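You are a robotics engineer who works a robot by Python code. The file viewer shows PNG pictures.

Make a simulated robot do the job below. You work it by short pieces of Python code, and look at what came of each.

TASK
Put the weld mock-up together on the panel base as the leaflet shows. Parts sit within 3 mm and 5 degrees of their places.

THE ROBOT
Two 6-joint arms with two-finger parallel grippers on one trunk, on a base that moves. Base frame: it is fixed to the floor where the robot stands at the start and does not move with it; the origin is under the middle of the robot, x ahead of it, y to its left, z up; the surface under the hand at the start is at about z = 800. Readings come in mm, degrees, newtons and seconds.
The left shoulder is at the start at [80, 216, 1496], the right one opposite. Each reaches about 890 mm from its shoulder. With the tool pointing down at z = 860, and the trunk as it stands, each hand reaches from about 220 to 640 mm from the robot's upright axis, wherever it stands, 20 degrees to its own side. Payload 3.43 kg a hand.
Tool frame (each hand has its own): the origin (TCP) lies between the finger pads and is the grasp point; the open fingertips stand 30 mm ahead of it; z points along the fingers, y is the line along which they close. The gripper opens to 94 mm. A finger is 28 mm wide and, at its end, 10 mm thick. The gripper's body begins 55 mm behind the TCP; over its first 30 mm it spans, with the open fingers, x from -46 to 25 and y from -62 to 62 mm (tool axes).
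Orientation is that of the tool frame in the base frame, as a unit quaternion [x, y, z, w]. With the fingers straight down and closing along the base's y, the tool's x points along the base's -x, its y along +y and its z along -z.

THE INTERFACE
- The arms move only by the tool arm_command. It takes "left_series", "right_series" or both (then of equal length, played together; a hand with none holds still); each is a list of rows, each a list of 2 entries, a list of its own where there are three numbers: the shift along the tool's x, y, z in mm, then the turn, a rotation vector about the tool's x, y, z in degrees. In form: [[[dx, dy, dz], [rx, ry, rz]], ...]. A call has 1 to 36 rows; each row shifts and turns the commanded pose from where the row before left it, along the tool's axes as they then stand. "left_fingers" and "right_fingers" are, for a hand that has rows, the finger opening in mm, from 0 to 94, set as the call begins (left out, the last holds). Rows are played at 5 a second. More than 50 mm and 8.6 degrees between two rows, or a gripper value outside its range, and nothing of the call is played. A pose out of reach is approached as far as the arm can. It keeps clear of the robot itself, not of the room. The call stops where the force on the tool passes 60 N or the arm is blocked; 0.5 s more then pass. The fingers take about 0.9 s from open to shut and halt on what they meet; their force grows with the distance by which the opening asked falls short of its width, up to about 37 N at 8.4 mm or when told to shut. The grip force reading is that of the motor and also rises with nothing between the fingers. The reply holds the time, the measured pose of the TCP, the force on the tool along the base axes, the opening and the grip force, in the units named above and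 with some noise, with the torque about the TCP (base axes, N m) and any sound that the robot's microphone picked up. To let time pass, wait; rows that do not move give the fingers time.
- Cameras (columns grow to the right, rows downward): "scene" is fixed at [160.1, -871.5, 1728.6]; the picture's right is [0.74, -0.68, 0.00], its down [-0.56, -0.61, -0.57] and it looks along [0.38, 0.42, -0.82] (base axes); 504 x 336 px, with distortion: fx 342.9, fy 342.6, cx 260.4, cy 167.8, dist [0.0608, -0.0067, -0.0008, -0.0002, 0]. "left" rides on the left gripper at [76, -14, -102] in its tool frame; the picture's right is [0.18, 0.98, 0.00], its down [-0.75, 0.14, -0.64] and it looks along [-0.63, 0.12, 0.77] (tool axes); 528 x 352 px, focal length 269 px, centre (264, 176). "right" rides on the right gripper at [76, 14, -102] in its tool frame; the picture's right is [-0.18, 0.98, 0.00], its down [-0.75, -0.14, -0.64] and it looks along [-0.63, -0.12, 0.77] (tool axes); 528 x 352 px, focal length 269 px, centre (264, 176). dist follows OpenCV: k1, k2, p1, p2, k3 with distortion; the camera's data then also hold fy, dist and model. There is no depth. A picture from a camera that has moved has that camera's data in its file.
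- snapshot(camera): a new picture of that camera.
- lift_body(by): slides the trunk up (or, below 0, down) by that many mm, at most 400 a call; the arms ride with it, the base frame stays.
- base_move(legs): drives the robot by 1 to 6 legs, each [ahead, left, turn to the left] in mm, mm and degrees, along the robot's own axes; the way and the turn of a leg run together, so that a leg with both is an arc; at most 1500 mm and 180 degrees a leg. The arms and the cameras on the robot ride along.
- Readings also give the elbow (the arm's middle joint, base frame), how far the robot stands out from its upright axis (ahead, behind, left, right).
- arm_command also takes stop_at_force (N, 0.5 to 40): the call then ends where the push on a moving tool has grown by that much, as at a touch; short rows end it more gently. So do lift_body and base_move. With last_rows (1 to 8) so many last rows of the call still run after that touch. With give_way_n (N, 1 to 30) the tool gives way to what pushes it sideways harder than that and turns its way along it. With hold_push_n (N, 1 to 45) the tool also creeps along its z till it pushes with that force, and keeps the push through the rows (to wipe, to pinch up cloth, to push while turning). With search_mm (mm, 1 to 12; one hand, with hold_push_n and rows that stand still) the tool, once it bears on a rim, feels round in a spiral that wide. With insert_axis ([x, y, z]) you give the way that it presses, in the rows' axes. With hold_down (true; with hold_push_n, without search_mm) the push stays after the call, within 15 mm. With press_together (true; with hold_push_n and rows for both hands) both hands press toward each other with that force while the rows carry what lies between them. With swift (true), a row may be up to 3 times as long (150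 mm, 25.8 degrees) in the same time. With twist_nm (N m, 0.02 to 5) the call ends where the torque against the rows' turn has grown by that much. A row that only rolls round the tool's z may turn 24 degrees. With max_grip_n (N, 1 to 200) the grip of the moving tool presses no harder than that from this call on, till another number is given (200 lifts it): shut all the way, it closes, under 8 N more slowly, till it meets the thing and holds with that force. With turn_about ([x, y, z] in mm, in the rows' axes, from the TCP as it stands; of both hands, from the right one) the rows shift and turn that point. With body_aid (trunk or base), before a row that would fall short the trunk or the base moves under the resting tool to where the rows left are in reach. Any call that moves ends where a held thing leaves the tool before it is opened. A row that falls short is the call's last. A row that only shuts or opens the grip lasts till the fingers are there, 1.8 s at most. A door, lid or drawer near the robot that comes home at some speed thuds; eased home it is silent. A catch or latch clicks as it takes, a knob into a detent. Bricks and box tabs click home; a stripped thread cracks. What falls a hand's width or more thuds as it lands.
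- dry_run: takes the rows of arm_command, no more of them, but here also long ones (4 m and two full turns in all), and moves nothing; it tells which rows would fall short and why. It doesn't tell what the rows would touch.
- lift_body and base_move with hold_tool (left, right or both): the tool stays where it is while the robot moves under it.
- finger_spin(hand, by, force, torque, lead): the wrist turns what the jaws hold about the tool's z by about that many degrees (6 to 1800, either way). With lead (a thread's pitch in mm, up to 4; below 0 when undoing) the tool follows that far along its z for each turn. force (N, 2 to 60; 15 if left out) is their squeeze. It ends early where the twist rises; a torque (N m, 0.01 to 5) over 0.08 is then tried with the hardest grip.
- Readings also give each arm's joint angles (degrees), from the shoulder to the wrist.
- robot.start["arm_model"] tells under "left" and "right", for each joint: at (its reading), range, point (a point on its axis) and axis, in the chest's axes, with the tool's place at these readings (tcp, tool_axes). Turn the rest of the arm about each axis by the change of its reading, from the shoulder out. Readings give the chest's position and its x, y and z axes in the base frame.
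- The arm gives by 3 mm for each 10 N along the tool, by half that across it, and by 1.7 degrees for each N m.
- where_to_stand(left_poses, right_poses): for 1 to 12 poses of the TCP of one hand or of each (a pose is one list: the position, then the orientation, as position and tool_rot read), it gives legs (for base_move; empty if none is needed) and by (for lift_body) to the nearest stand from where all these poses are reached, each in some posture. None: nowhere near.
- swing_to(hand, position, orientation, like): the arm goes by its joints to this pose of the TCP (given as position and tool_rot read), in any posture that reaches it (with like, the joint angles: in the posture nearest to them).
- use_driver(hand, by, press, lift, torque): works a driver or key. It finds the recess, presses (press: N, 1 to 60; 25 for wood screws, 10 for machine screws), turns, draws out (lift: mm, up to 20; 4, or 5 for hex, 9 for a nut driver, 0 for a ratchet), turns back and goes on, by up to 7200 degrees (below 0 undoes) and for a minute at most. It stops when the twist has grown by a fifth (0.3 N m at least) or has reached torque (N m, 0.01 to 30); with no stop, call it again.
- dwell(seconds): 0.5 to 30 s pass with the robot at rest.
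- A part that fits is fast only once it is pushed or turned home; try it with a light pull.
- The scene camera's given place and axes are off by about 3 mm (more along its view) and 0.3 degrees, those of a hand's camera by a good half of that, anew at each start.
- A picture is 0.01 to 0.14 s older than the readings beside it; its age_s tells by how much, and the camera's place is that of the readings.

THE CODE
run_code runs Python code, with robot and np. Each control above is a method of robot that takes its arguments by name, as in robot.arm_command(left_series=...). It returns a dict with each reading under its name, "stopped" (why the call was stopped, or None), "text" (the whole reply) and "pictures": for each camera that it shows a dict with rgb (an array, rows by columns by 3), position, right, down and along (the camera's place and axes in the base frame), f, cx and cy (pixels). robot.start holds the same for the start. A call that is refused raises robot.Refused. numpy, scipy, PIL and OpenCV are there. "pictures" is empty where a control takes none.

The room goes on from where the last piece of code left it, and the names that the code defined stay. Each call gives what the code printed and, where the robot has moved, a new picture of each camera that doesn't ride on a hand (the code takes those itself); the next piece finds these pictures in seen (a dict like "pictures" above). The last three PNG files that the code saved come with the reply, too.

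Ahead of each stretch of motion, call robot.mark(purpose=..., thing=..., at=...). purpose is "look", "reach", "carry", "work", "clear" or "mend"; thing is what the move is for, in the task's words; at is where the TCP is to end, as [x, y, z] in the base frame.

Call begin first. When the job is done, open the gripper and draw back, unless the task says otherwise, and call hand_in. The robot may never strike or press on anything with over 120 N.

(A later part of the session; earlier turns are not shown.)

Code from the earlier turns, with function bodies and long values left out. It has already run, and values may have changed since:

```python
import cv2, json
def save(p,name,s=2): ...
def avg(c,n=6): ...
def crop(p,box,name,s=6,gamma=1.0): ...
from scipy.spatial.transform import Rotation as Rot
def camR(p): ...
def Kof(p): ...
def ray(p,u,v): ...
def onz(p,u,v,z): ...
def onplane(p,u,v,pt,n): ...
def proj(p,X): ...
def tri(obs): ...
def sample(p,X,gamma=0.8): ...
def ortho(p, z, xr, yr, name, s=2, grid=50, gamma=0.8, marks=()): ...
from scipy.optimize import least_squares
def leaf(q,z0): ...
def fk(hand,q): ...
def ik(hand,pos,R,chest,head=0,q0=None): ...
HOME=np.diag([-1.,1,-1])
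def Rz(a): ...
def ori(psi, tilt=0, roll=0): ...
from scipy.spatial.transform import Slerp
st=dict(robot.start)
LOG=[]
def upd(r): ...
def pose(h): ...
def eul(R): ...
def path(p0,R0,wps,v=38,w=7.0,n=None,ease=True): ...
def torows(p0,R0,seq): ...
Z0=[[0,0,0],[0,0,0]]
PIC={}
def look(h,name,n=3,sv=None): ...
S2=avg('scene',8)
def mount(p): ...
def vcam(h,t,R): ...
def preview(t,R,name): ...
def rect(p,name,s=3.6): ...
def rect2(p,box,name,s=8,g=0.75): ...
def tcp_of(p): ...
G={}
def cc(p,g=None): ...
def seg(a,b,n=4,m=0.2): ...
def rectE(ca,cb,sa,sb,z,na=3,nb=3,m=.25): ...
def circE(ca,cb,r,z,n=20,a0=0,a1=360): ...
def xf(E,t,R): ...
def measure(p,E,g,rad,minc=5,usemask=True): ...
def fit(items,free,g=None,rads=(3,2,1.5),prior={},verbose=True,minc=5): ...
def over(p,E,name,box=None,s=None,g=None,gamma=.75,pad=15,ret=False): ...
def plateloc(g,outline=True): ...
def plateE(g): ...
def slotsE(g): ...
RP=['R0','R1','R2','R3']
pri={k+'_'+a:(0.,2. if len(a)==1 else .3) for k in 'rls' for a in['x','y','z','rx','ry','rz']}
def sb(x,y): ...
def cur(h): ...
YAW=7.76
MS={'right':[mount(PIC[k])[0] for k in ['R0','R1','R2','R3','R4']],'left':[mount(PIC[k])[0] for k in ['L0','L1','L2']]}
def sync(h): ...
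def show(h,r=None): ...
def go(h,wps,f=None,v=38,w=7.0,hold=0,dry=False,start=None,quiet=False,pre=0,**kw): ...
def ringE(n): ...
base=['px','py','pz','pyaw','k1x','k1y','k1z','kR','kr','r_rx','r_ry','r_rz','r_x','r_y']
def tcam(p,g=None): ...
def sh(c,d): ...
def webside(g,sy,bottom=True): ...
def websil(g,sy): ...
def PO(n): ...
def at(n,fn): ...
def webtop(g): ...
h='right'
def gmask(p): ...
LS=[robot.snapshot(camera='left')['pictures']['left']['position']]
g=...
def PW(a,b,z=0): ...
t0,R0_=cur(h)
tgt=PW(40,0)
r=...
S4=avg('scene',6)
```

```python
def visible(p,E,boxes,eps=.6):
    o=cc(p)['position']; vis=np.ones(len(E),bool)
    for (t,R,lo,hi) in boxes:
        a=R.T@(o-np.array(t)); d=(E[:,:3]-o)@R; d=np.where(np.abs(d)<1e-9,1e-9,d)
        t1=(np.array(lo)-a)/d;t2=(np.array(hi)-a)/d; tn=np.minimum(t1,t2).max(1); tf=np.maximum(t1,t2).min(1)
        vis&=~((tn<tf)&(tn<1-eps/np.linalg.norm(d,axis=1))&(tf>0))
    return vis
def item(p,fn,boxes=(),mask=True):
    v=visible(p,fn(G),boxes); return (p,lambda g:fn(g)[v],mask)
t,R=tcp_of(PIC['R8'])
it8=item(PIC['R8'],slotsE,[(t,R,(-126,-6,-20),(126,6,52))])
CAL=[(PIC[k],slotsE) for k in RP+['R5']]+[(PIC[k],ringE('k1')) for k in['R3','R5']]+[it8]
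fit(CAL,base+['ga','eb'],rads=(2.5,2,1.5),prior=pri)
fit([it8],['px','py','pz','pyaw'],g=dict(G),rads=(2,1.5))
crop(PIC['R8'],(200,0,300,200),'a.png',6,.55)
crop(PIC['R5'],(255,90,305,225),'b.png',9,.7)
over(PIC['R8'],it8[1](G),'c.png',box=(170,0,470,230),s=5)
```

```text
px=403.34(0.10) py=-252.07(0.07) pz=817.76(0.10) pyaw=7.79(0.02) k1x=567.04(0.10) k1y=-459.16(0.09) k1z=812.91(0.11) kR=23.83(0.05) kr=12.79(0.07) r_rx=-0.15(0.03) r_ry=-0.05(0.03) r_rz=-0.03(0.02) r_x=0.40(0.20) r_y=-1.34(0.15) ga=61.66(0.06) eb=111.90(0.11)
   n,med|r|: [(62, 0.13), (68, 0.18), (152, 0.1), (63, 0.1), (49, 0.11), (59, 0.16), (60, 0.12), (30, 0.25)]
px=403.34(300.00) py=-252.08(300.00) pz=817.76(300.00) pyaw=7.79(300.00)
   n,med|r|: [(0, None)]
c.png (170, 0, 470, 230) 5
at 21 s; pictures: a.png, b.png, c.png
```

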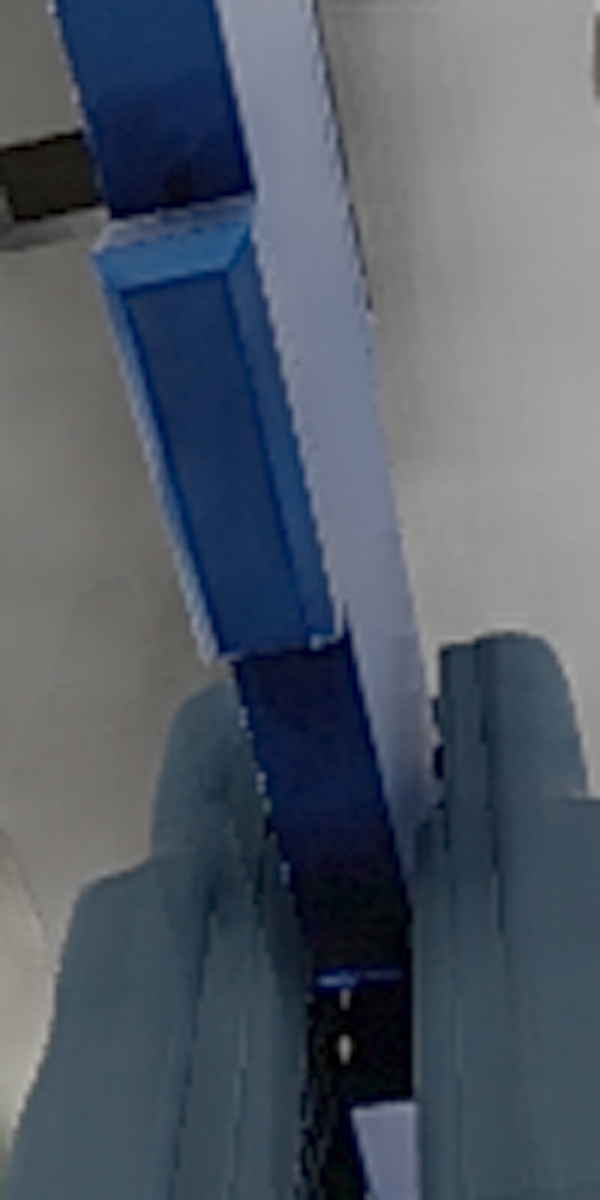

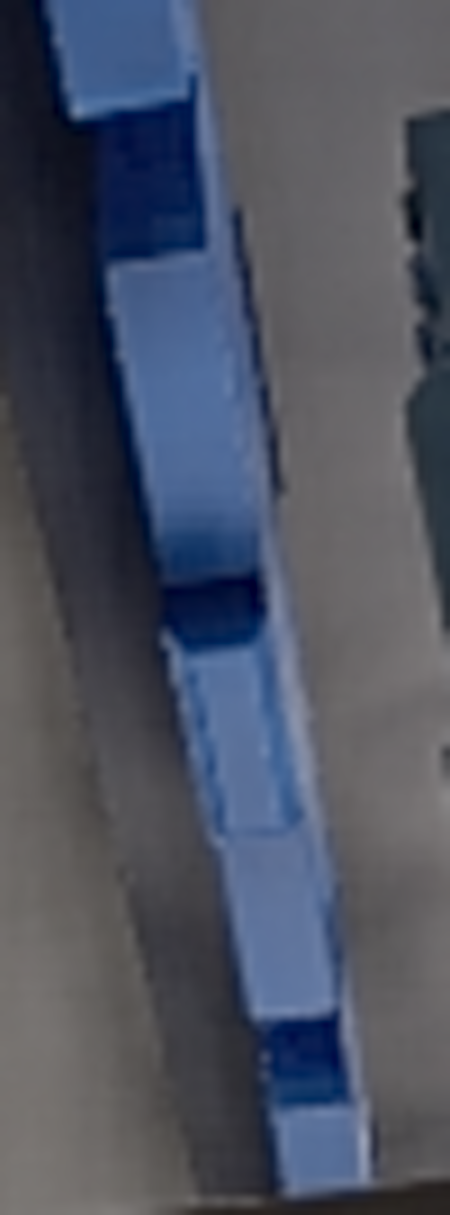

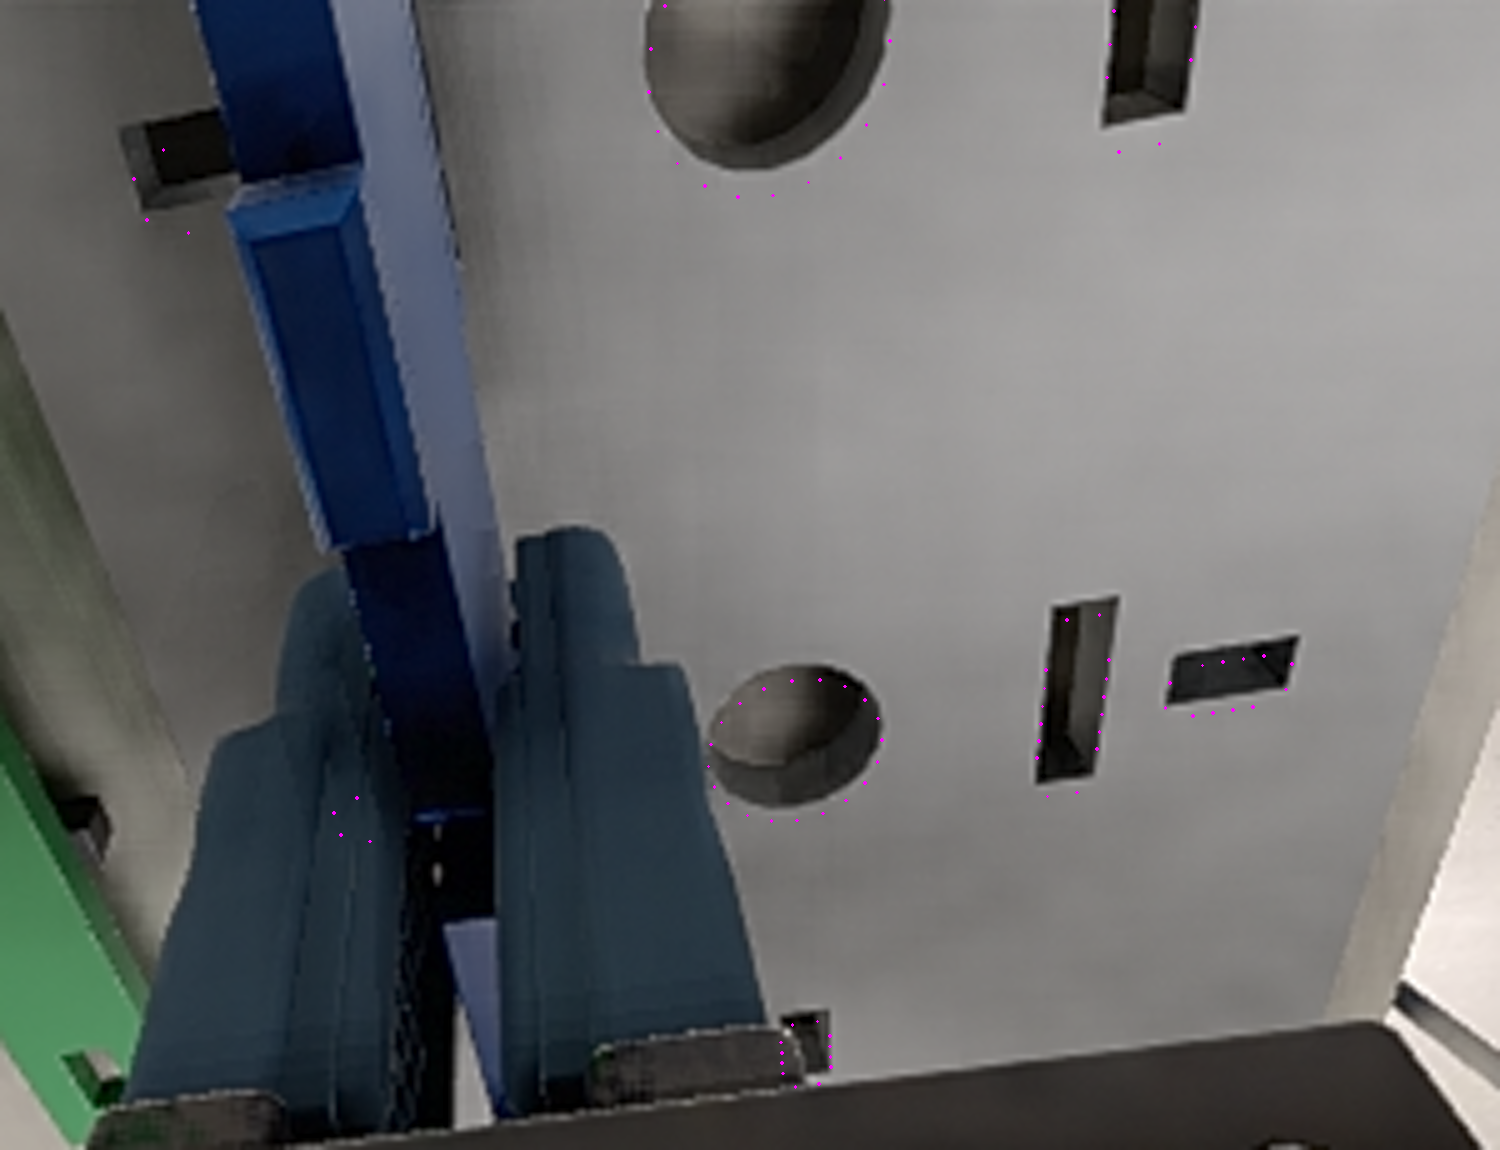

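```python
fit([it8],['px','py'],rads=(6,4,2,1.5),g=(g:=dict(G)))
fit([it8],['px','py','pz','pyaw'],rads=(2,1.5),g=g)
G['p8p']=0;g['p8p']=0;g['p8r']=0
def slots2(g): return xf(plateloc(g,False),(g['px'],g['py'],g['pz']),Rot.from_euler('ZYX',[g['pyaw'],g.get('p8p',0),g.get('p8r',0)],degrees=True).as_matrix())
v8=visible(PIC['R8'],slotsE(G),[(t,R,(-126,-6,-20),(126,6,52))])
fit([(PIC['R8'],lambda g:slots2(g)[v8])],['px','py','pz','pyaw','p8p','p8r'],rads=(2,1.5),g=g)
for k in RP+['R5']:
    g=dict(G);g['p8r']=0; print(k); fit([(PIC[k],slots2)],['px','py','pz','pyaw'],rads=(2,1.5),g=g)
    if k=='R2': fit([(PIC[k],slots2)],['px','py','pz','pyaw','p8p','p8r'],rads=(2,1.5),g=g)
tc=tcam(PIC['R5'])
print(tri([(sh(tc,(0,-47,0)),1095/3,368/3),(sh(tc,(0,-19.8,0)),901/3,405/3),(sh(tc,(0,-13,0)),150+538/4,548/4),(sh(tc,(0,-5.8,0)),200+415/6,830/6)]))
print(tri([(sh(tc,(0,-47,0)),1063/3,281/3),(sh(tc,(0,-19.8,0)),901/3,310/3),(sh(tc,(0,-13,0)),150+544/4,420/4),(sh(tc,(0,-5.8,0)),200+440/6,647/6)]))
```

```text
px=403.74(0.05) py=-254.71(0.06)
   n,med|r|: [(62, 0.15)]
px=403.90(0.07) py=-254.92(0.08) pz=818.23(0.15) pyaw=7.77(0.05)
   n,med|r|: [(61, 0.11)]
px=403.91(0.07) py=-254.92(0.08) pz=818.16(0.20) pyaw=7.82(0.05) p8p=0.27(0.21) p8r=-0.12(0.16)
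   n,med|r|: [(61, 0.11)]
R0
px=403.55(0.29) py=-252.14(0.42) pz=817.45(0.65) pyaw=7.71(0.10)
   n,med|r|: [(63, 0.1)]
R1
px=403.37(0.22) py=-251.46(0.36) pz=817.36(0.45) pyaw=7.91(0.09)
   n,med|r|: [(68, 0.09)]
R2
px=403.16(0.10) py=-252.01(0.04) pz=818.02(0.17) pyaw=7.77(0.04)
   n,med|r|: [(152, 0.1)]
px=403.14(0.12) py=-252.03(0.05) pz=818.09(0.19) pyaw=7.83(0.05) p8p=0.03(0.12) p8r=0.22(0.13)
   n,med|r|: [(152, 0.1)]
R3
px=403.34(0.08) py=-252.40(0.17) pz=818.05(0.25) pyaw=7.80(0.05)
   n,med|r|: [(64, 0.1)]
R5
px=403.95(1.05) py=-253.22(1.13) pz=818.23(0.70) pyaw=7.97(0.13)
   n,med|r|: [(49, 0.13)]
(array([12.7 , -2.17, -2.75]), [array([-0.1,  0.9]), array([ 0.1, -1.1]), array([ 0.4, -0.6]), array([-0.5,  0.7])])
(array([13.32,  0.66, 25.56]), [array([-0. , -0.1]), array([-0.4, -0.3]), array([0.8, 0.4]), array([-0.4, -0.1])])
at 21 s; pictures: none, as the robot has not moved
```

```python
p=look('left','L3',4); print(p['position'],p['along']*100,p['right']*100); q=PIC['L2']; print(q['position'],q['along']*100,q['right']*100)
def shift(a,b,z,xr,yr,s=2):
    A=np.asarray(ortho(cc(a),z,xr,yr,None,s,0).convert('L'),np.float32);B=np.asarray(ortho(cc(b),z,xr,yr,None,s,0).convert('L'),np.float32)
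    W=np.eye(2,3,dtype=np.float32); c,W=cv2.findTransformECC(A,B,W,cv2.MOTION_TRANSLATION,(3,100,1e-6),None,5); return round(c,3),-W[1,2]/s,-W[0,2]/s
print(shift(PIC['L2'],PIC['L3'],812,(610,700),(-60,-10)))
print(shift(PIC['L1'],PIC['L2'],812,(610,700),(-60,-10)))
print(shift(PIC['L0'],PIC['L1'],812,(610,700),(-60,-10)))
for k in ['R5','R6','R7','R8']: print(k,PIC[k]['tcp'][0],tcp_of(PIC[k])[0],eul(PIC[k]['tcp'][1]),eul(tcp_of(PIC[k])[1]),PIC[k]['age_s'])
S4['hand']='scene'; del S4['hand']
for S in(S2,S4):
    fit([(S,slotsE)],['px','py'],rads=(1.5,1),g=dict(G))
crop(PIC['L3'],(0,0,528,352),'a.png',3,.8)
a,b,_=fk('right',st['right_joint angles']); print(a+st['chest position'],eul(b))
```

```text
[ 455.4  -35.3 1059.6] [ 63.02  11.77 -76.75] [-18.35  98.3    0.01]
[ 455.5  -34.5 1060.2] [ 63.05  11.68 -76.74] [-18.25  98.32  -0.03]
(0.986, np.float32(-0.7375458), np.float32(0.19083846))
(0.996, np.float32(1.0617332), np.float32(-0.4246895))
(0.985, np.float32(0.18418702), np.float32(0.54222924))
R5 [ 753.1 -509.4  921.9] [ 753.72 -509.62  920.78] [97.95 -0.01 -0.16] [97.99  0.03 -0.35] 0.065
R6 [ 747.4 -508.3  858. ] [ 748.48 -509.61  858.16] [97.95  0.06 -0.25] [97.87  0.11 -0.25] 0.084
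R7 [ 749.8 -507.5  857.8] [ 750.57 -508.42  858.32] [97.87 -0.31  0.18] [97.89 -0.23  0.13] 0.07
R8 [ 443.4 -244.3  880.2] [ 443.34 -247.21  879.24] [97.87  0.01  0.16] [97.78 -0.04  0.26] 0.078
px=404.73(0.15) py=-251.92(0.18)
   n,med|r|: [(162, 0.17)]
px=404.51(0.17) py=-252.17(0.20)
   n,med|r|: [(147, 0.19)]
[ 442.71 -243.65  880.03] [97.92  0.02  0.21]
at 21 s; pictures: a.png
```

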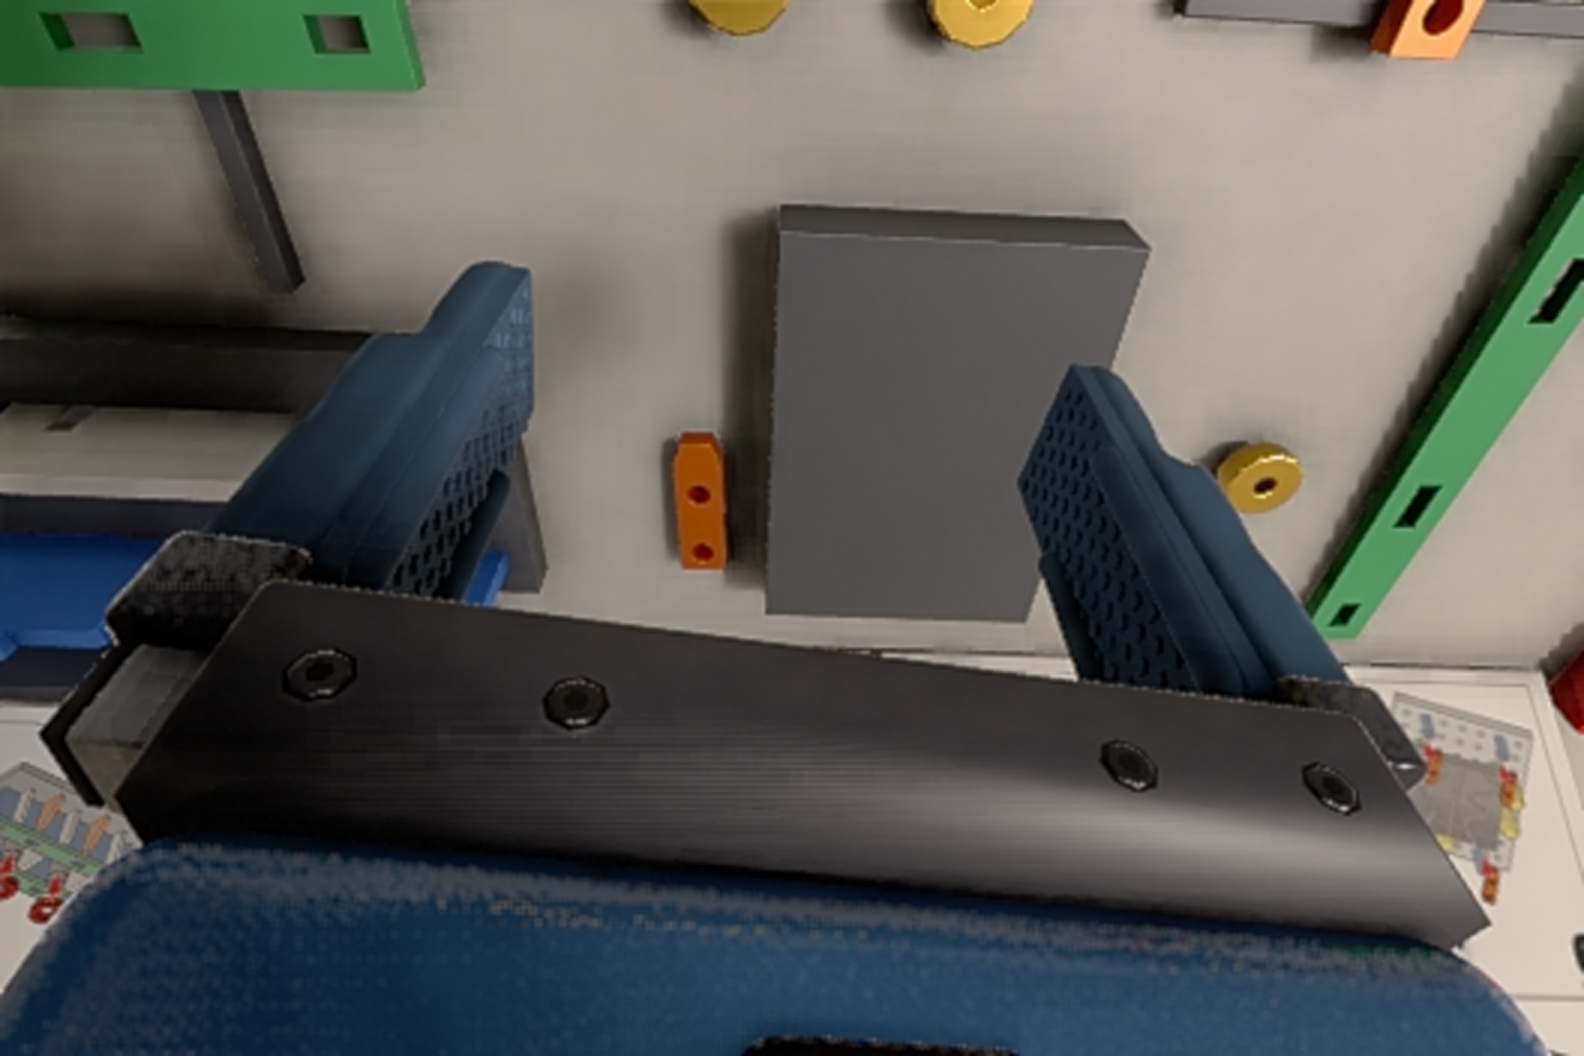

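```python
G.update(tL=22.,tH=7.,tc=1.5,wH=49.,wT=8.,nW=11.6,w1x=750.2,w1y=-509.2)
def tabE(g,c,base=True):
    H=g['wH'];T=g['wT']/2;L=g['tL']/2;k=g['tc'];Z=H+g['tH']
    E=[seg((c-L+k,-T+k,Z),(c-L+k,T-k,Z),3,.25),seg((c+L-k,-T+k,Z),(c+L-k,T-k,Z),3,.25),seg((c-L+k,T-k,Z),(c+L-k,T-k,Z),4,.15),seg((c-L+k,-T+k,Z),(c+L-k,-T+k,Z),4,.15)]
    if base: E.append(seg((c-L,-T,H),(c-L,T,H),3,.3))
    return np.vstack(E)
r5=cc(PIC['R5']); t5,R5_=PO('w1')(G)
loc=lambda X:R5_.T@(X-t5)
print('far base',loc(onz(r5,255+213/9,90+580/9,870)))
for z in(875,877,879): print(z,[loc(onz(r5,u,v,z))[0] for u,v in((255+222/9,90+650/9),(255+258/9,90+831/9),(215+222/6,62/6),(215+272/6,330/6))])
crop(PIC['R5'],(230,0,290,70),'a.png',14,.7)
```

```text
far base [33.5  -0.28 49.  ]
875 [np.float64(36.621123280759264), np.float64(55.621703878340796), np.float64(-55.82406021879243), np.float64(-35.23160196676012)]
877 [np.float64(35.106442765150454), np.float64(53.85250783860212), np.float64(-56.100424136083106), np.float64(-35.78380483950905)]
879 [np.float64(33.59176224954164), np.float64(52.08331179886352), np.float64(-56.37678805337378), np.float64(-36.33600771225799)]
at 21 s; pictures: a.png
```

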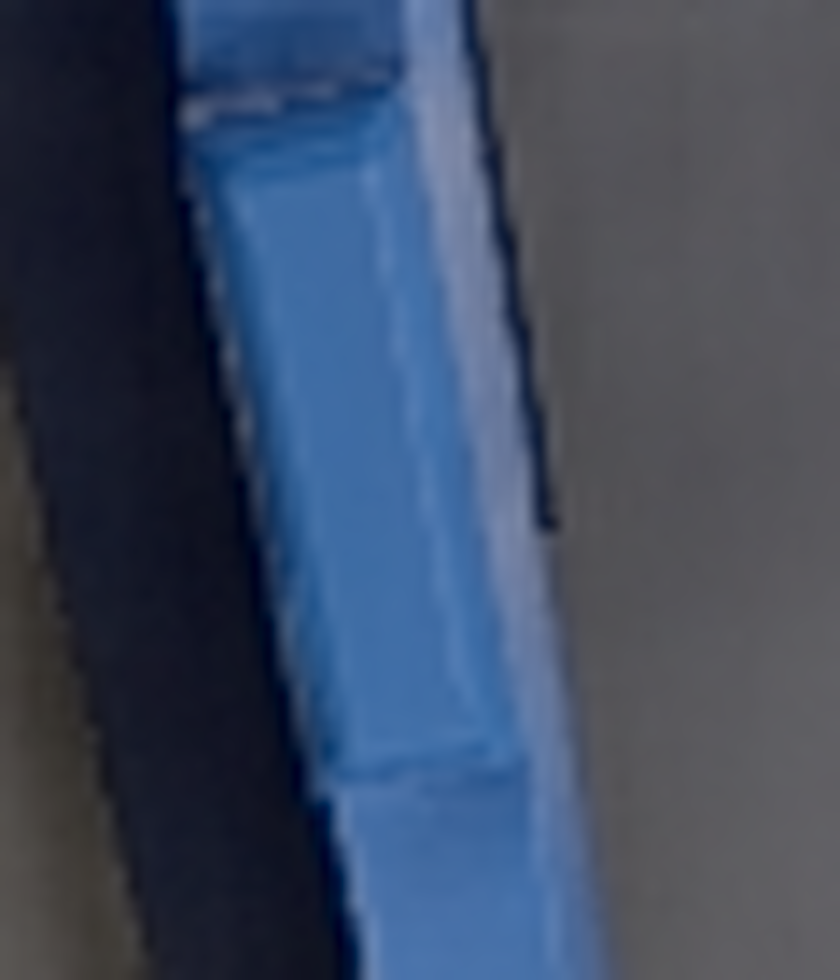

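```python
c9=lambda u,v:(255+u/9,90+v/9); c14=lambda u,v:(230+u/14,v/14); c6=lambda u,v:(200+u/6,v/6)
def feats(tL,tH,c,nW): return dict(b=(-45-tL/2,0),tn=(-45-tL/2+c,tH),tf=(-45+tL/2-c,tH),nn=(-nW/2,0),nf=(nW/2,0),b2=(45-tL/2,0),tn2=(45-tL/2+c,tH),tf2=(45+tL/2-c,tH),nn2=(90-nW/2,0),nf2=(90+nW/2,0))
pk={'R5':dict(b=c14(295,82),tn=c14(300,172),tf=c14(415,757),nn=c9(135,108),nf=c9(158,256),b2=c9(213,580),tn2=c9(222,650),tf2=c9(258,831),nn2=c9(295,1018),nf2=c9(313,1103)),
    'R8':dict(b=c6(182,206),tn=c6(172,281),tf=c6(264,653),nn=c6(360,976),nf=c6(385,1103))}
def res(x):
    F=feats(*x[:4]); out=[]
    for i,(k,d) in enumerate(pk.items()):
        c=tcam(PIC[k]); x0,z0=x[4+2*i:6+2*i]
        for n,(u,v) in d.items():
            P_=np.array([[x0-F[n][0],y,z0-F[n][1]] for y in(-4,4)]); a,b=proj(c,P_); e=(b-a)/np.linalg.norm(b-a); out.append(e[0]*(v-a[1])-e[1]*(u-a[0]))
    return np.array(out)
s=least_squares(res,[22,7,1.5,11.6,0,51,0,-11]); print(s.x,s.fun,np.sqrt(np.diag(np.linalg.inv(s.jac.T@s.jac)))*.25)
```

```text
[ 22.48   7.69   1.56  11.76  -0.07  50.81   1.69 -12.51] [-0.02  0.05 -0.69  0.87  0.04  0.66  0.1  -0.63 -0.13 -0.22 -0.19 -0.08  0.71 -0.62  0.11] [0.21 0.21 0.09 0.14 0.1  0.18 0.14 0.24]
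at 21 s; pictures: none, as the robot has not moved
```

```python
def feats(tL,tH,c,nW):
    c2=(nW-8.7)/2
    return dict(b=(-45-tL/2,0),tn=(-45-tL/2+c,tH),tf=(-45+tL/2-c,tH),nn=(-8.7/2,-c2),nf=(nW/2,0),b2=(45-tL/2,0),tn2=(45-tL/2+c,tH),tf2=(45+tL/2-c,tH),nn2=(90-nW/2,0),nf2=(90+nW/2,0))
s=least_squares(res,[22,7,1.5,11.6,0,51,0,-11]); print(s.x,s.fun,np.sqrt(np.diag(np.linalg.inv(s.jac.T@s.jac)))*.25)
crop(PIC['R8'],(222,85,272,125),'a.png',22,.5)
crop(PIC['R6'],(225,85,285,195),'b.png',10,.7)
```

```text
[ 22.14   8.18   1.43  12.38   0.08  50.98   1.82 -12.4 ] [-0.01  0.22 -0.47  0.15 -0.05  0.78 -0.05 -0.72  0.41 -0.19 -0.24 -0.05  0.72 -0.51 -0.01] [0.21 0.21 0.09 0.17 0.1  0.18 0.14 0.24]
at 21 s; pictures: a.png, b.png
```

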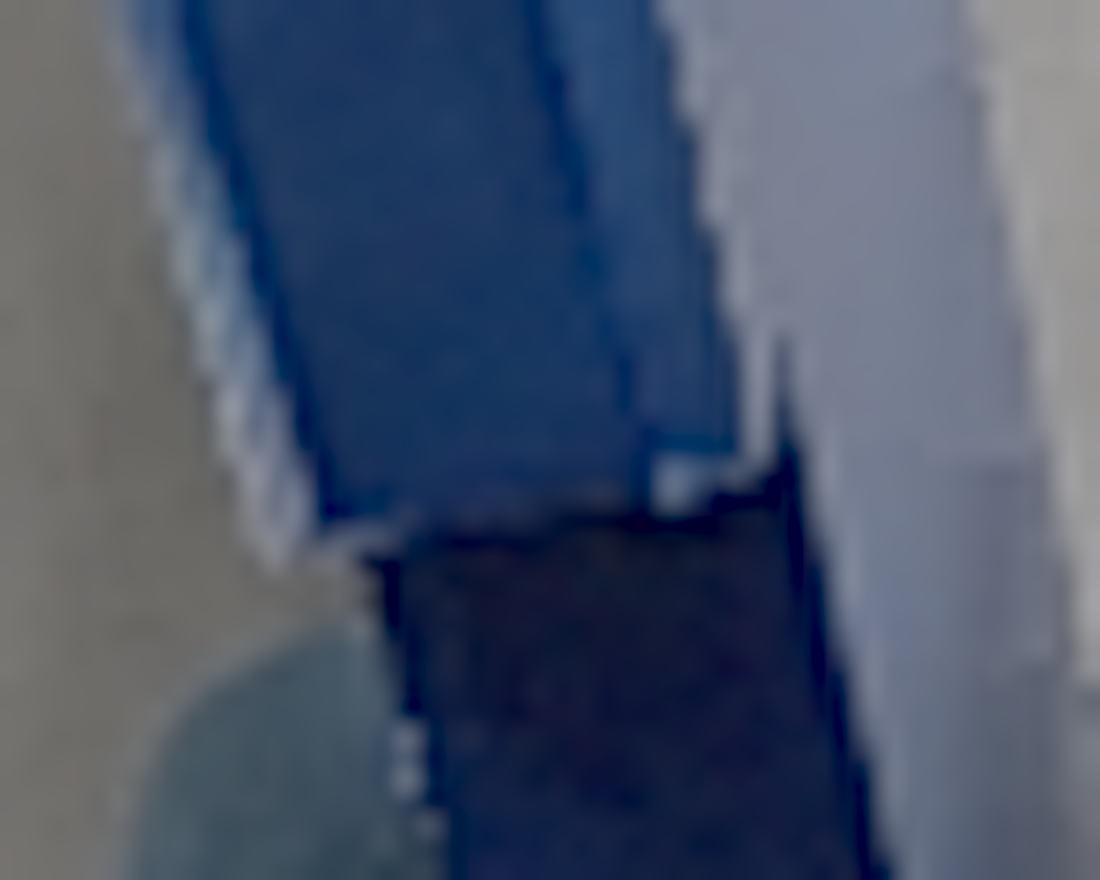

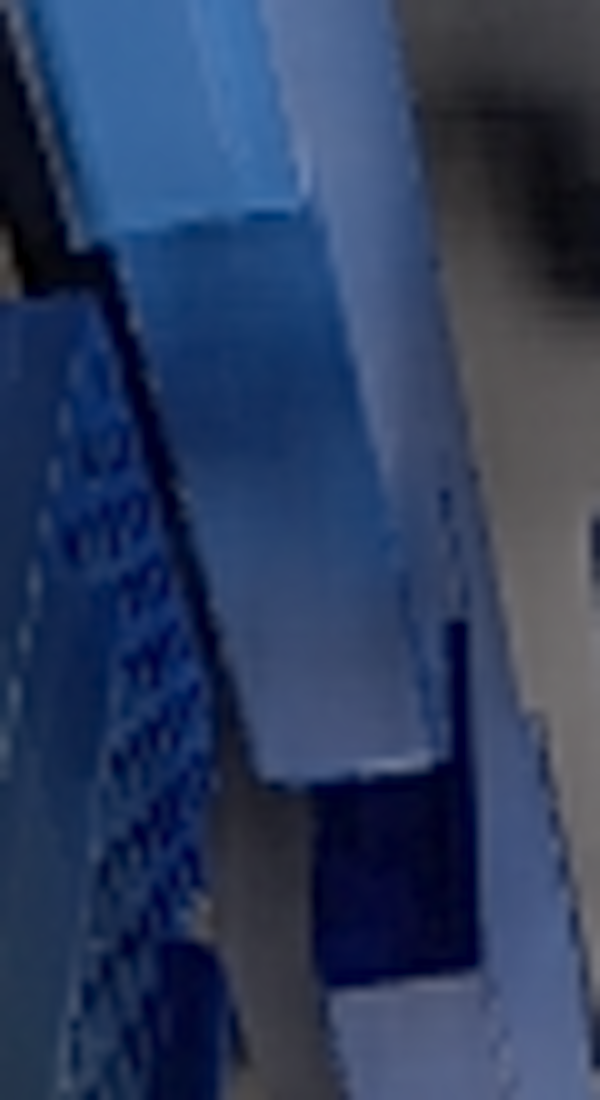

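```python
G.update(tL=22.,tH=8.,tc=1.5,wH=50.,nW=12.)
def inhand(p,n):
    t,R=tcp_of(p)
    def f(g):
        Rl=Rot.from_euler('ZYX',[g[n+'a'],g.get(n+'p',0),g.get(n+'r',0)],degrees=True).as_matrix()
        return t+R@np.array([g[n+'x'],g[n+'y'],g[n+'z']]),R@HOME@Rl
    return f
def held(p,n,fn):
    f=inhand(p,n); return lambda g: xf(fn(g),*f(g))
def webhand(g):
    H,T=g['wH'],g['wT']/2
    return np.vstack([tabE(g,-45)[[0,1,2,6,7,8,9,10,11,12,13,14,15,16]],seg((-72,T,H),(-58,T,H),5,.05),seg((-72,-T,H),(-58,-T,H),5,.05),seg((-26,T,H),(-16,T,H),4,.05),seg((g['nW']/2,-T,H),(g['nW']/2,0,H),2,.3),seg((-28,T,0),(0,T,0),5,.1)])
G.update(hx=1.7,hy=0.,hz=37.6,ha=0.,hp=0.,hr_=0.)
G['Hx'],G['Hy'],G['Hz'],G['Ha'],G['Hp'],G['Hr']=1.7,0.,37.6,0.,0.,0.
p=PIC['R8']; fit([(p,held(p,'H',webhand),False)],['Hx','Hy','Hz','Hr','Ha'],rads=(1.5,1),prior={'Ha':(0,.3),'Hr':(0,.5)})
over(p,held(p,'H',webhand)(G),'a.png',box=(200,0,300,200),s=6,gamma=.55)
g=fit([it8],['px','py','pz'],rads=(6,4,2,1.5),g=dict(G))
def PWg(g,a,b,z=0): return np.array([g['px'],g['py'],g['pz']])+Rz(g['pyaw'])@np.array([a,b,z],float)
w,Rw=inhand(p,'H')(G); tab=w+Rw@[0,0,-10]
d=PWg(g,40,0,-10)-tab; print('delta',d,Rot.from_matrix(Rw).as_euler('ZYX',degrees=True))
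```

```text
Hx=2.25(0.11) Hy=0.37(0.09) Hz=36.63(0.28) Hr=0.85(0.14) Ha=-0.20(0.18)
   n,med|r|: [(20, 0.12)]
a.png (200, 0, 300, 200) 6
px=403.90(0.07) py=-254.92(0.08) pz=818.25(0.16)
   n,med|r|: [(61, 0.1)]
delta [  0.6    0.07 -24.37] [97.58  0.04  1.11]
at 21 s; pictures: a.png
```

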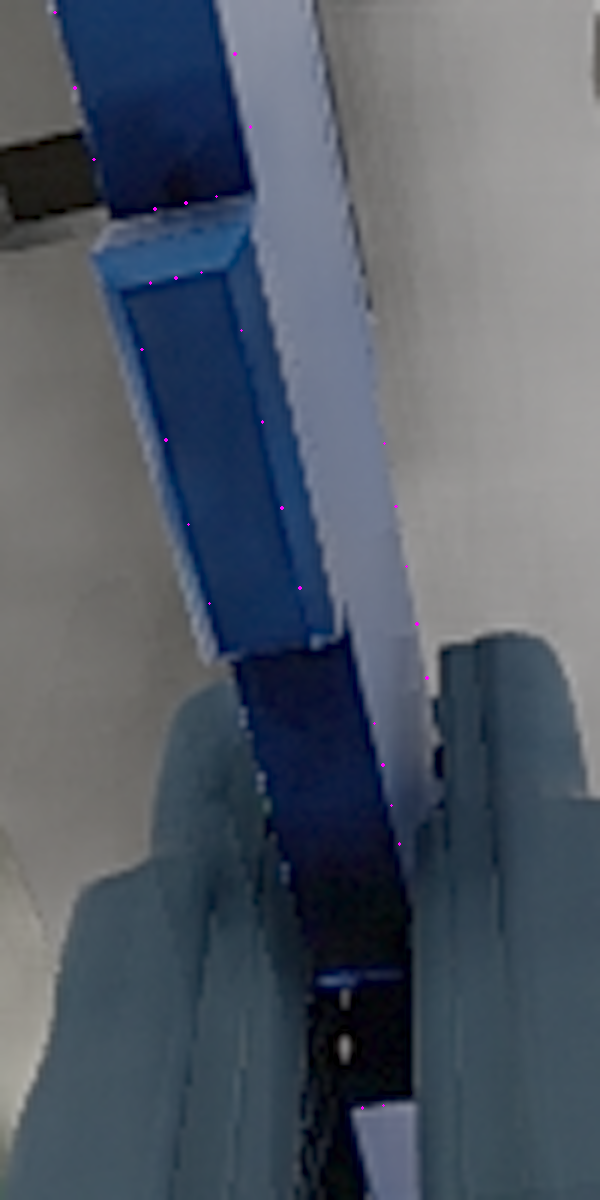

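```python
def run(h,rows,f=None,**kw):
    a={h+'_series':rows}
    if f is not None: a[h+'_fingers']=f
    r=upd(robot.arm_command(**a,**kw)); LOG.append((h,rows,r['text'])); sync(h); show(h)
    ex=[l for l in r['text'].split('\n') if not any(l.startswith(k) for k in('time','left_','right_','trunk tr','robot x','stands','chest','left joints','right joints'))]
    print('    read',st[h+'_position'],'meanF',r.get(h+'_mean force'),ex or '')
    return r
def insert(h,dxy,steps,R1=None,nlat=2,hold=2,about=None,**kw):
    p0,R0=cur(h); seq=[]; z=0; R1=R0 if R1 is None else R1; sl=Slerp([0,1],Rot.from_matrix(np.array([R0,R1])))
    for i,s in enumerate(steps):
        z-=s; k=min(1,(i+1)/nlat); Rk=sl(k).as_matrix(); p=p0+[dxy[0]*k,dxy[1]*k,z]
        if about is not None: l=R0.T@(np.array(about)-p0); p=p+R0@l-Rk@l
        seq.append((p,Rk))
    return run(h,torows(p0,R0,seq)+[Z0]*hold,**kw)
r=insert(h,(0.3,-0.2),[4,4,3,2.5,2.5,2.5,2.5,2,1.5,1.2],ori(97.8),about=tab,stop_at_force=9)
p=look(h,'R9',3,'a.png')
```

```text
right t=23.6 [ 444.15 -246.62  855.21] ypr [97.85 -0.22 -0.17] F [-2.3, -0.5, 5.2] T [-0.16, 0.03, -0.01] open 11.6 gf 37.1 stop: None
    read [443.8, -246.2, 855.3] meanF [-1.0, -0.22, 6.22]
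at 24 s; pictures: scene, a.png
```

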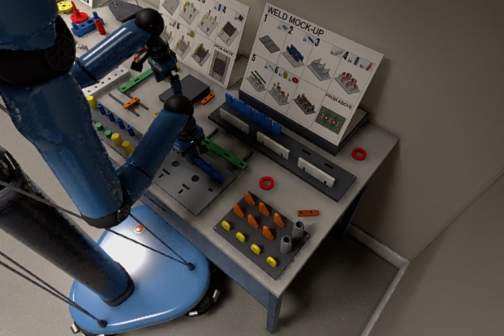

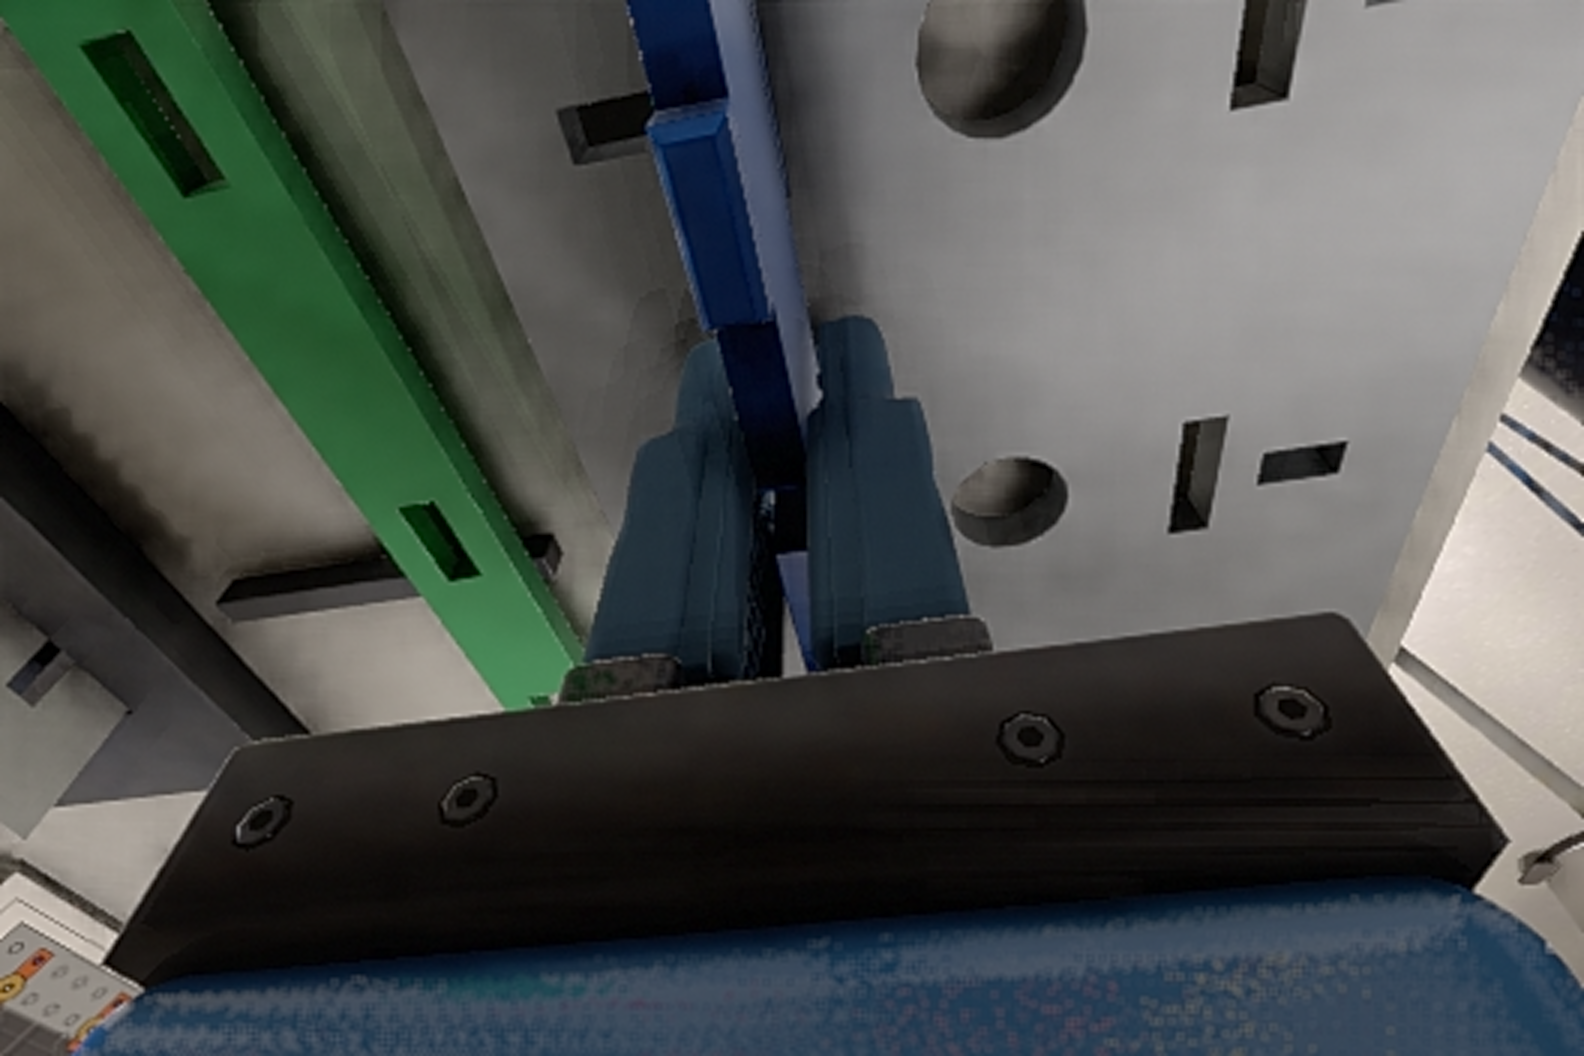

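```python
def platefit(p,boxes=(),free=('px','py','pz'),rads=(6,4,2,1.5)):
    return fit([item(p,slotsE,boxes)],list(free),rads=rads,g=dict(G))
p=PIC['R9']; t,R=tcp_of(p)
g=platefit(p,[(t,R,(-126,-6,-20),(126,6,52))],('px','py','pz','pyaw'))
fit([(p,held(p,'H',webhand),False)],['Hx','Hy','Hz','Hr','Ha'],g=g,rads=(1.5,1),prior={'Ha':(0,.3),'Hr':(0,.5)})
w,Rw=inhand(p,'H')(g); print('web in plate',Rz(-g['pyaw'])@(w-PWg(g,0,0)))
g2=dict(G); g2.update(w2x=711.9,w2y=-231.5,w2z=820.)
u=Rz(YAW)[:,0]; v=Rz(YAW)[:,1]
print(np.array([750.2,-509.2,0])+v*280)
```

```text
px=404.47(0.05) py=-254.19(0.06) pz=817.77(0.10) pyaw=7.86(0.03)
   n,med|r|: [(68, 0.1)]
Hx=2.24(0.09) Hy=0.11(0.12) Hz=36.61(0.24) Hr=0.81(0.16) Ha=-0.54(0.15)
   n,med|r|: [(21, 0.13)]
web in plate [40.33 -0.31  0.84]
[ 712.39 -231.76    0.  ]
at 24 s; pictures: none, as the robot has not moved
```

```python
t0,_=cur(h)
robot.mark(purpose='clear',thing='first blue web',at=[float(t0[0]),float(t0[1]),905])
r=go(h,[(t0+[0,0,50],None,25)],f=30,pre=2)
robot.mark(purpose='reach',thing='second blue web',at=[712,-232,858])
r=go(h,[((520,-243,918),ori(97.8)),((690,-234,918),None),((712,-231.8,903),None,25),((712,-231.8,858),None,20)],hold=2)
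p=look(h,'R10',3)
G['Hx'],G['Hy'],G['Hz'],G['Ha'],G['Hp'],G['Hr']=0,0.,37.6,0.,0.,0.
over(p,held(p,'H',webhand)(G),'a.png',box=(150,0,400,240),s=4)
```

```text
right t=26.4 [ 445.47 -247.57  902.82] ypr [97.88  0.29  0.07] F [-0.1, -0.2, -0.6] T [-0.02, -0.01, 0.0] open 29.8 gf 0.1 stop: None
right t=29.3 [ 710.65 -232.05  858.8 ] ypr [97.86 -0.07 -0.2 ] F [0.4, 0.2, 0.2] T [0.01, 0.01, 0.01] open 29.8 gf 0.1 stop: None
a.png (150, 0, 400, 240) 4
at 29 s; pictures: scene, a.png
```

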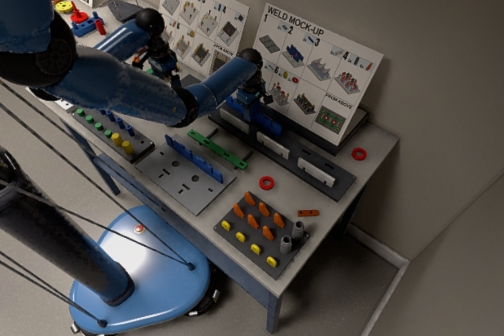

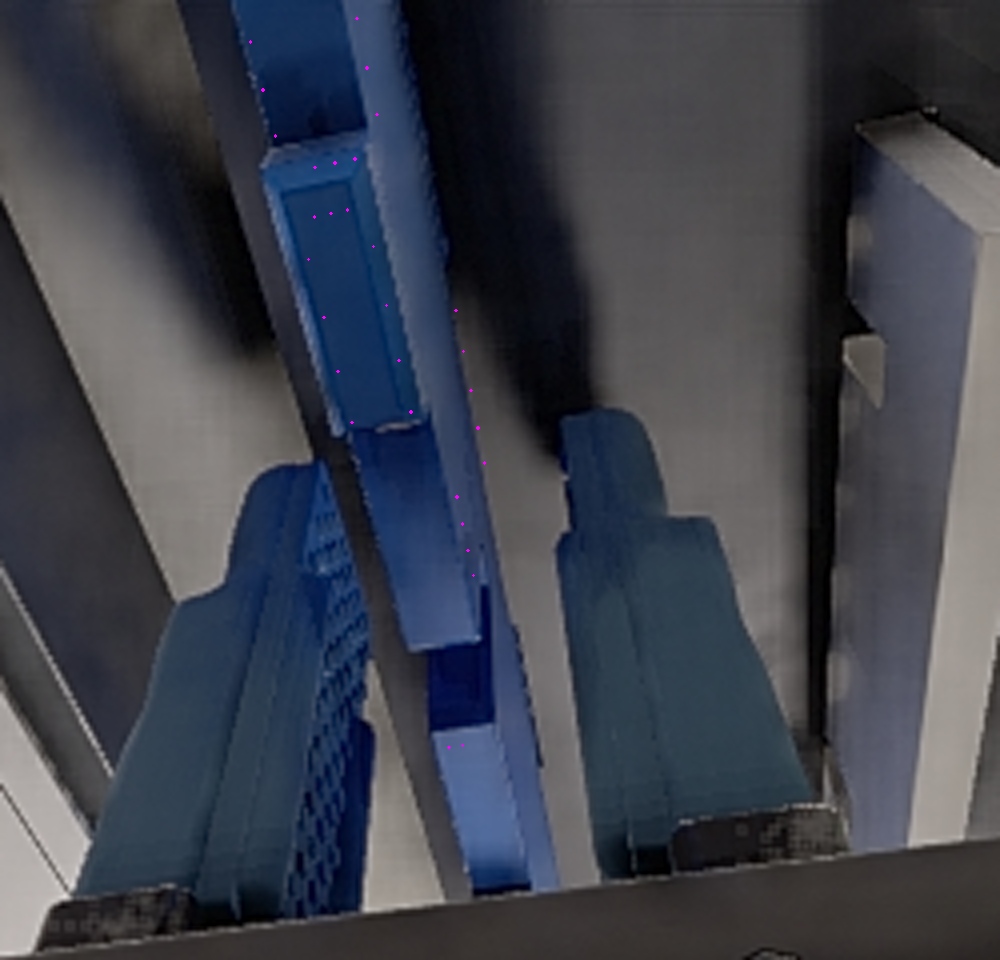

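```python
t0,_=cur(h)
r=go(h,[(t0+[0.2,0,0],ori(97.85))],f=0,hold=4)
t0,_=cur(h); tgt=PW(-40,0)+[0.3,-0.3,0]
robot.mark(purpose='carry',thing='second blue web',at=[float(tgt[0]),float(tgt[1]),856])
wp=[(t0+[0,0,20],None,12),(t0+[-2,0,62],None,25),(t0+[-40,-4,82],None),((tgt[0]+40,tgt[1]+3,943),ori(97.8)),((tgt[0]+5,tgt[1],925),None,28),((tgt[0],tgt[1],895),None,25),((tgt[0],tgt[1],876),None,15)]
go(h,wp,dry=True)
```

```text
right t=30.4 [ 710.61 -232.16  858.5 ] ypr [97.86 -0.08 -0.17] F [0.3, 0.7, 0.0] T [0.0, 0.02, -0.01] open 11.8 gf 36.7 stop: None
17 every row is in reach
at 30 s; pictures: scene
```

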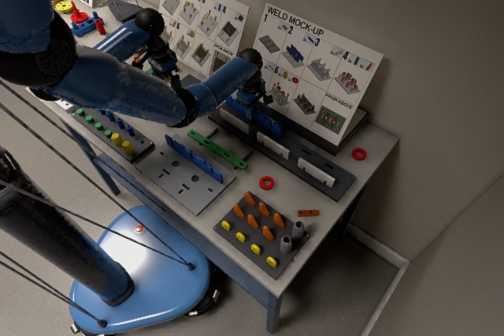

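```python
r=go(h,wp,hold=2)
p=look(h,'R11',4); t,R=tcp_of(p)
def pbox(lo,hi): return (PW(0,0),Rz(G['pyaw']),lo,hi)
WEBF=pbox((35,-126,0),(45,126,59)); WEBN=pbox((-45,-126,0),(-35,126,59))
bx=[(t,R,(-126,-6,-20),(126,6,52)),WEBF]
g=platefit(p,bx,('px','py','pz','pyaw'))
g['Hx'],g['Hy'],g['Hz'],g['Ha'],g['Hp'],g['Hr']=2.3,0.3,36.6,0.,0.,0.7
fit([(p,held(p,'H',webhand),False)],['Hx','Hy','Hz','Hr','Ha'],g=g,rads=(2.5,1.5,1),prior={'Ha':(0,.3),'Hr':(0,.5)})
w,Rw=inhand(p,'H')(g); tab=w+Rw@[0,0,-10]; d=PWg(g,-40,0,-10)-tab; print('delta',d,Rot.from_matrix(Rw).as_euler('ZYX',degrees=True))
over(p,np.vstack([held(p,'H',webhand)(g),item(p,slotsE,bx)[1](g)]),'a.png',box=(0,0,528,240),s=3,g=g)
```

```text
right t=34.3 [ 363.97 -254.85  877.5 ] ypr [97.86  0.14  0.11] F [-0.1, 0.4, -1.4] T [0.0, -0.01, -0.01] open 11.8 gf 37.3 stop: None
px=404.68(0.11) py=-253.15(0.08) pz=817.75(0.26) pyaw=7.80(0.09)
   n,med|r|: [(30, 0.11)]
Hx=1.71(0.12) Hy=-0.80(0.09) Hz=38.36(0.25) Hr=-0.34(0.13) Ha=-0.30(0.16)
   n,med|r|: [(28, 0.22)]
delta [  0.11  -2.25 -21.39] [97.56 -0.14 -0.23]
a.png (0, 0, 528, 240) 3
at 34 s; pictures: scene, a.png
```

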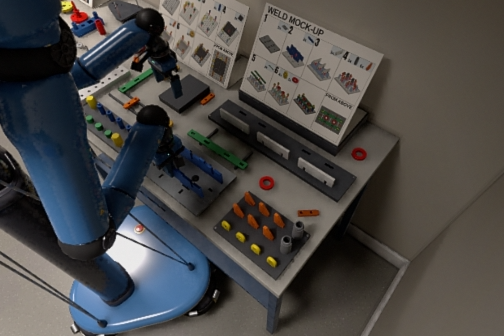

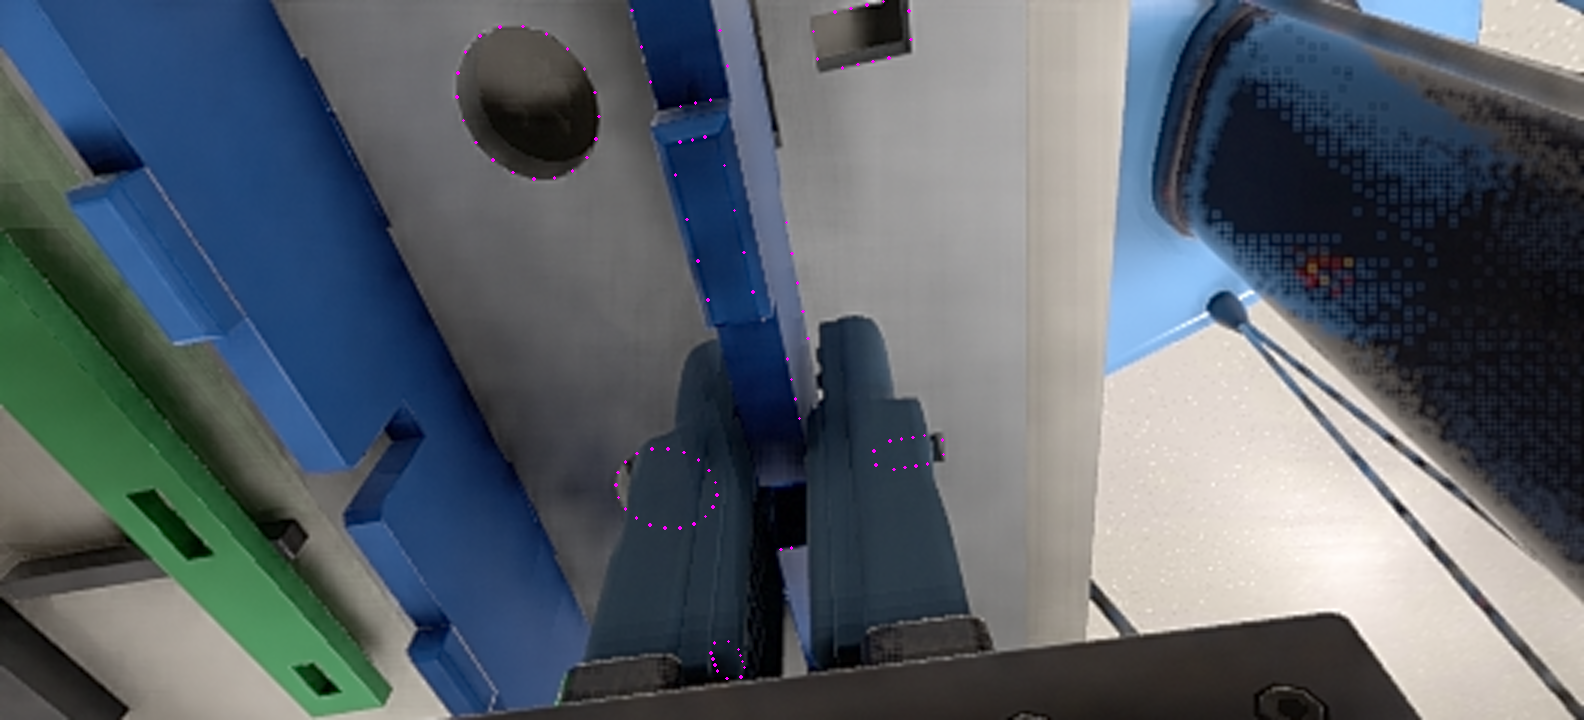

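```python
r=insert(h,(0.1,-2.1),[3,3,2.5,2.5,2.5,2.5,2.5,2,1.5,1.2],ori(97.85),about=tab,stop_at_force=9)
p=look(h,'R12',3); t,R=tcp_of(p); bx=[(t,R,(-126,-6,-20),(126,6,52)),WEBF]
g2=platefit(p,bx); 
for k in ['Hx','Hy','Hz','Ha','Hp','Hr']: g2[k]=g[k]
fit([(p,held(p,'H',webhand),False)],['Hx','Hy','Hz','Hr','Ha'],g=g2,rads=(2,1.5,1),prior={'Ha':(0,.3),'Hr':(0,.5)})
w,Rw=inhand(p,'H')(g2); print('web in plate',Rz(-g2['pyaw'])@(w-PWg(g2,0,0)))
crop(p,(0,0,528,240),'a.png',3,.8)
```

```text
right t=36.9 [ 364.62 -259.08  857.03] ypr [97.81  0.03  0.23] F [-0.7, -1.0, 2.8] T [0.37, 0.14, 0.06] open 11.8 gf 36.1 stop: None
    read [363.4, -257.5, 855.4] meanF [-0.16, -0.12, 3.68] 
px=404.65(0.08) py=-254.97(0.06) pz=818.19(0.22)
   n,med|r|: [(31, 0.1)]
Hx=1.81(0.12) Hy=-0.71(0.10) Hz=38.25(0.26) Hr=-0.19(0.13) Ha=-0.39(0.13)
   n,med|r|: [(26, 0.22)]
web in plate [-39.66  -0.43   0.59]
at 37 s; pictures: scene, a.png
```

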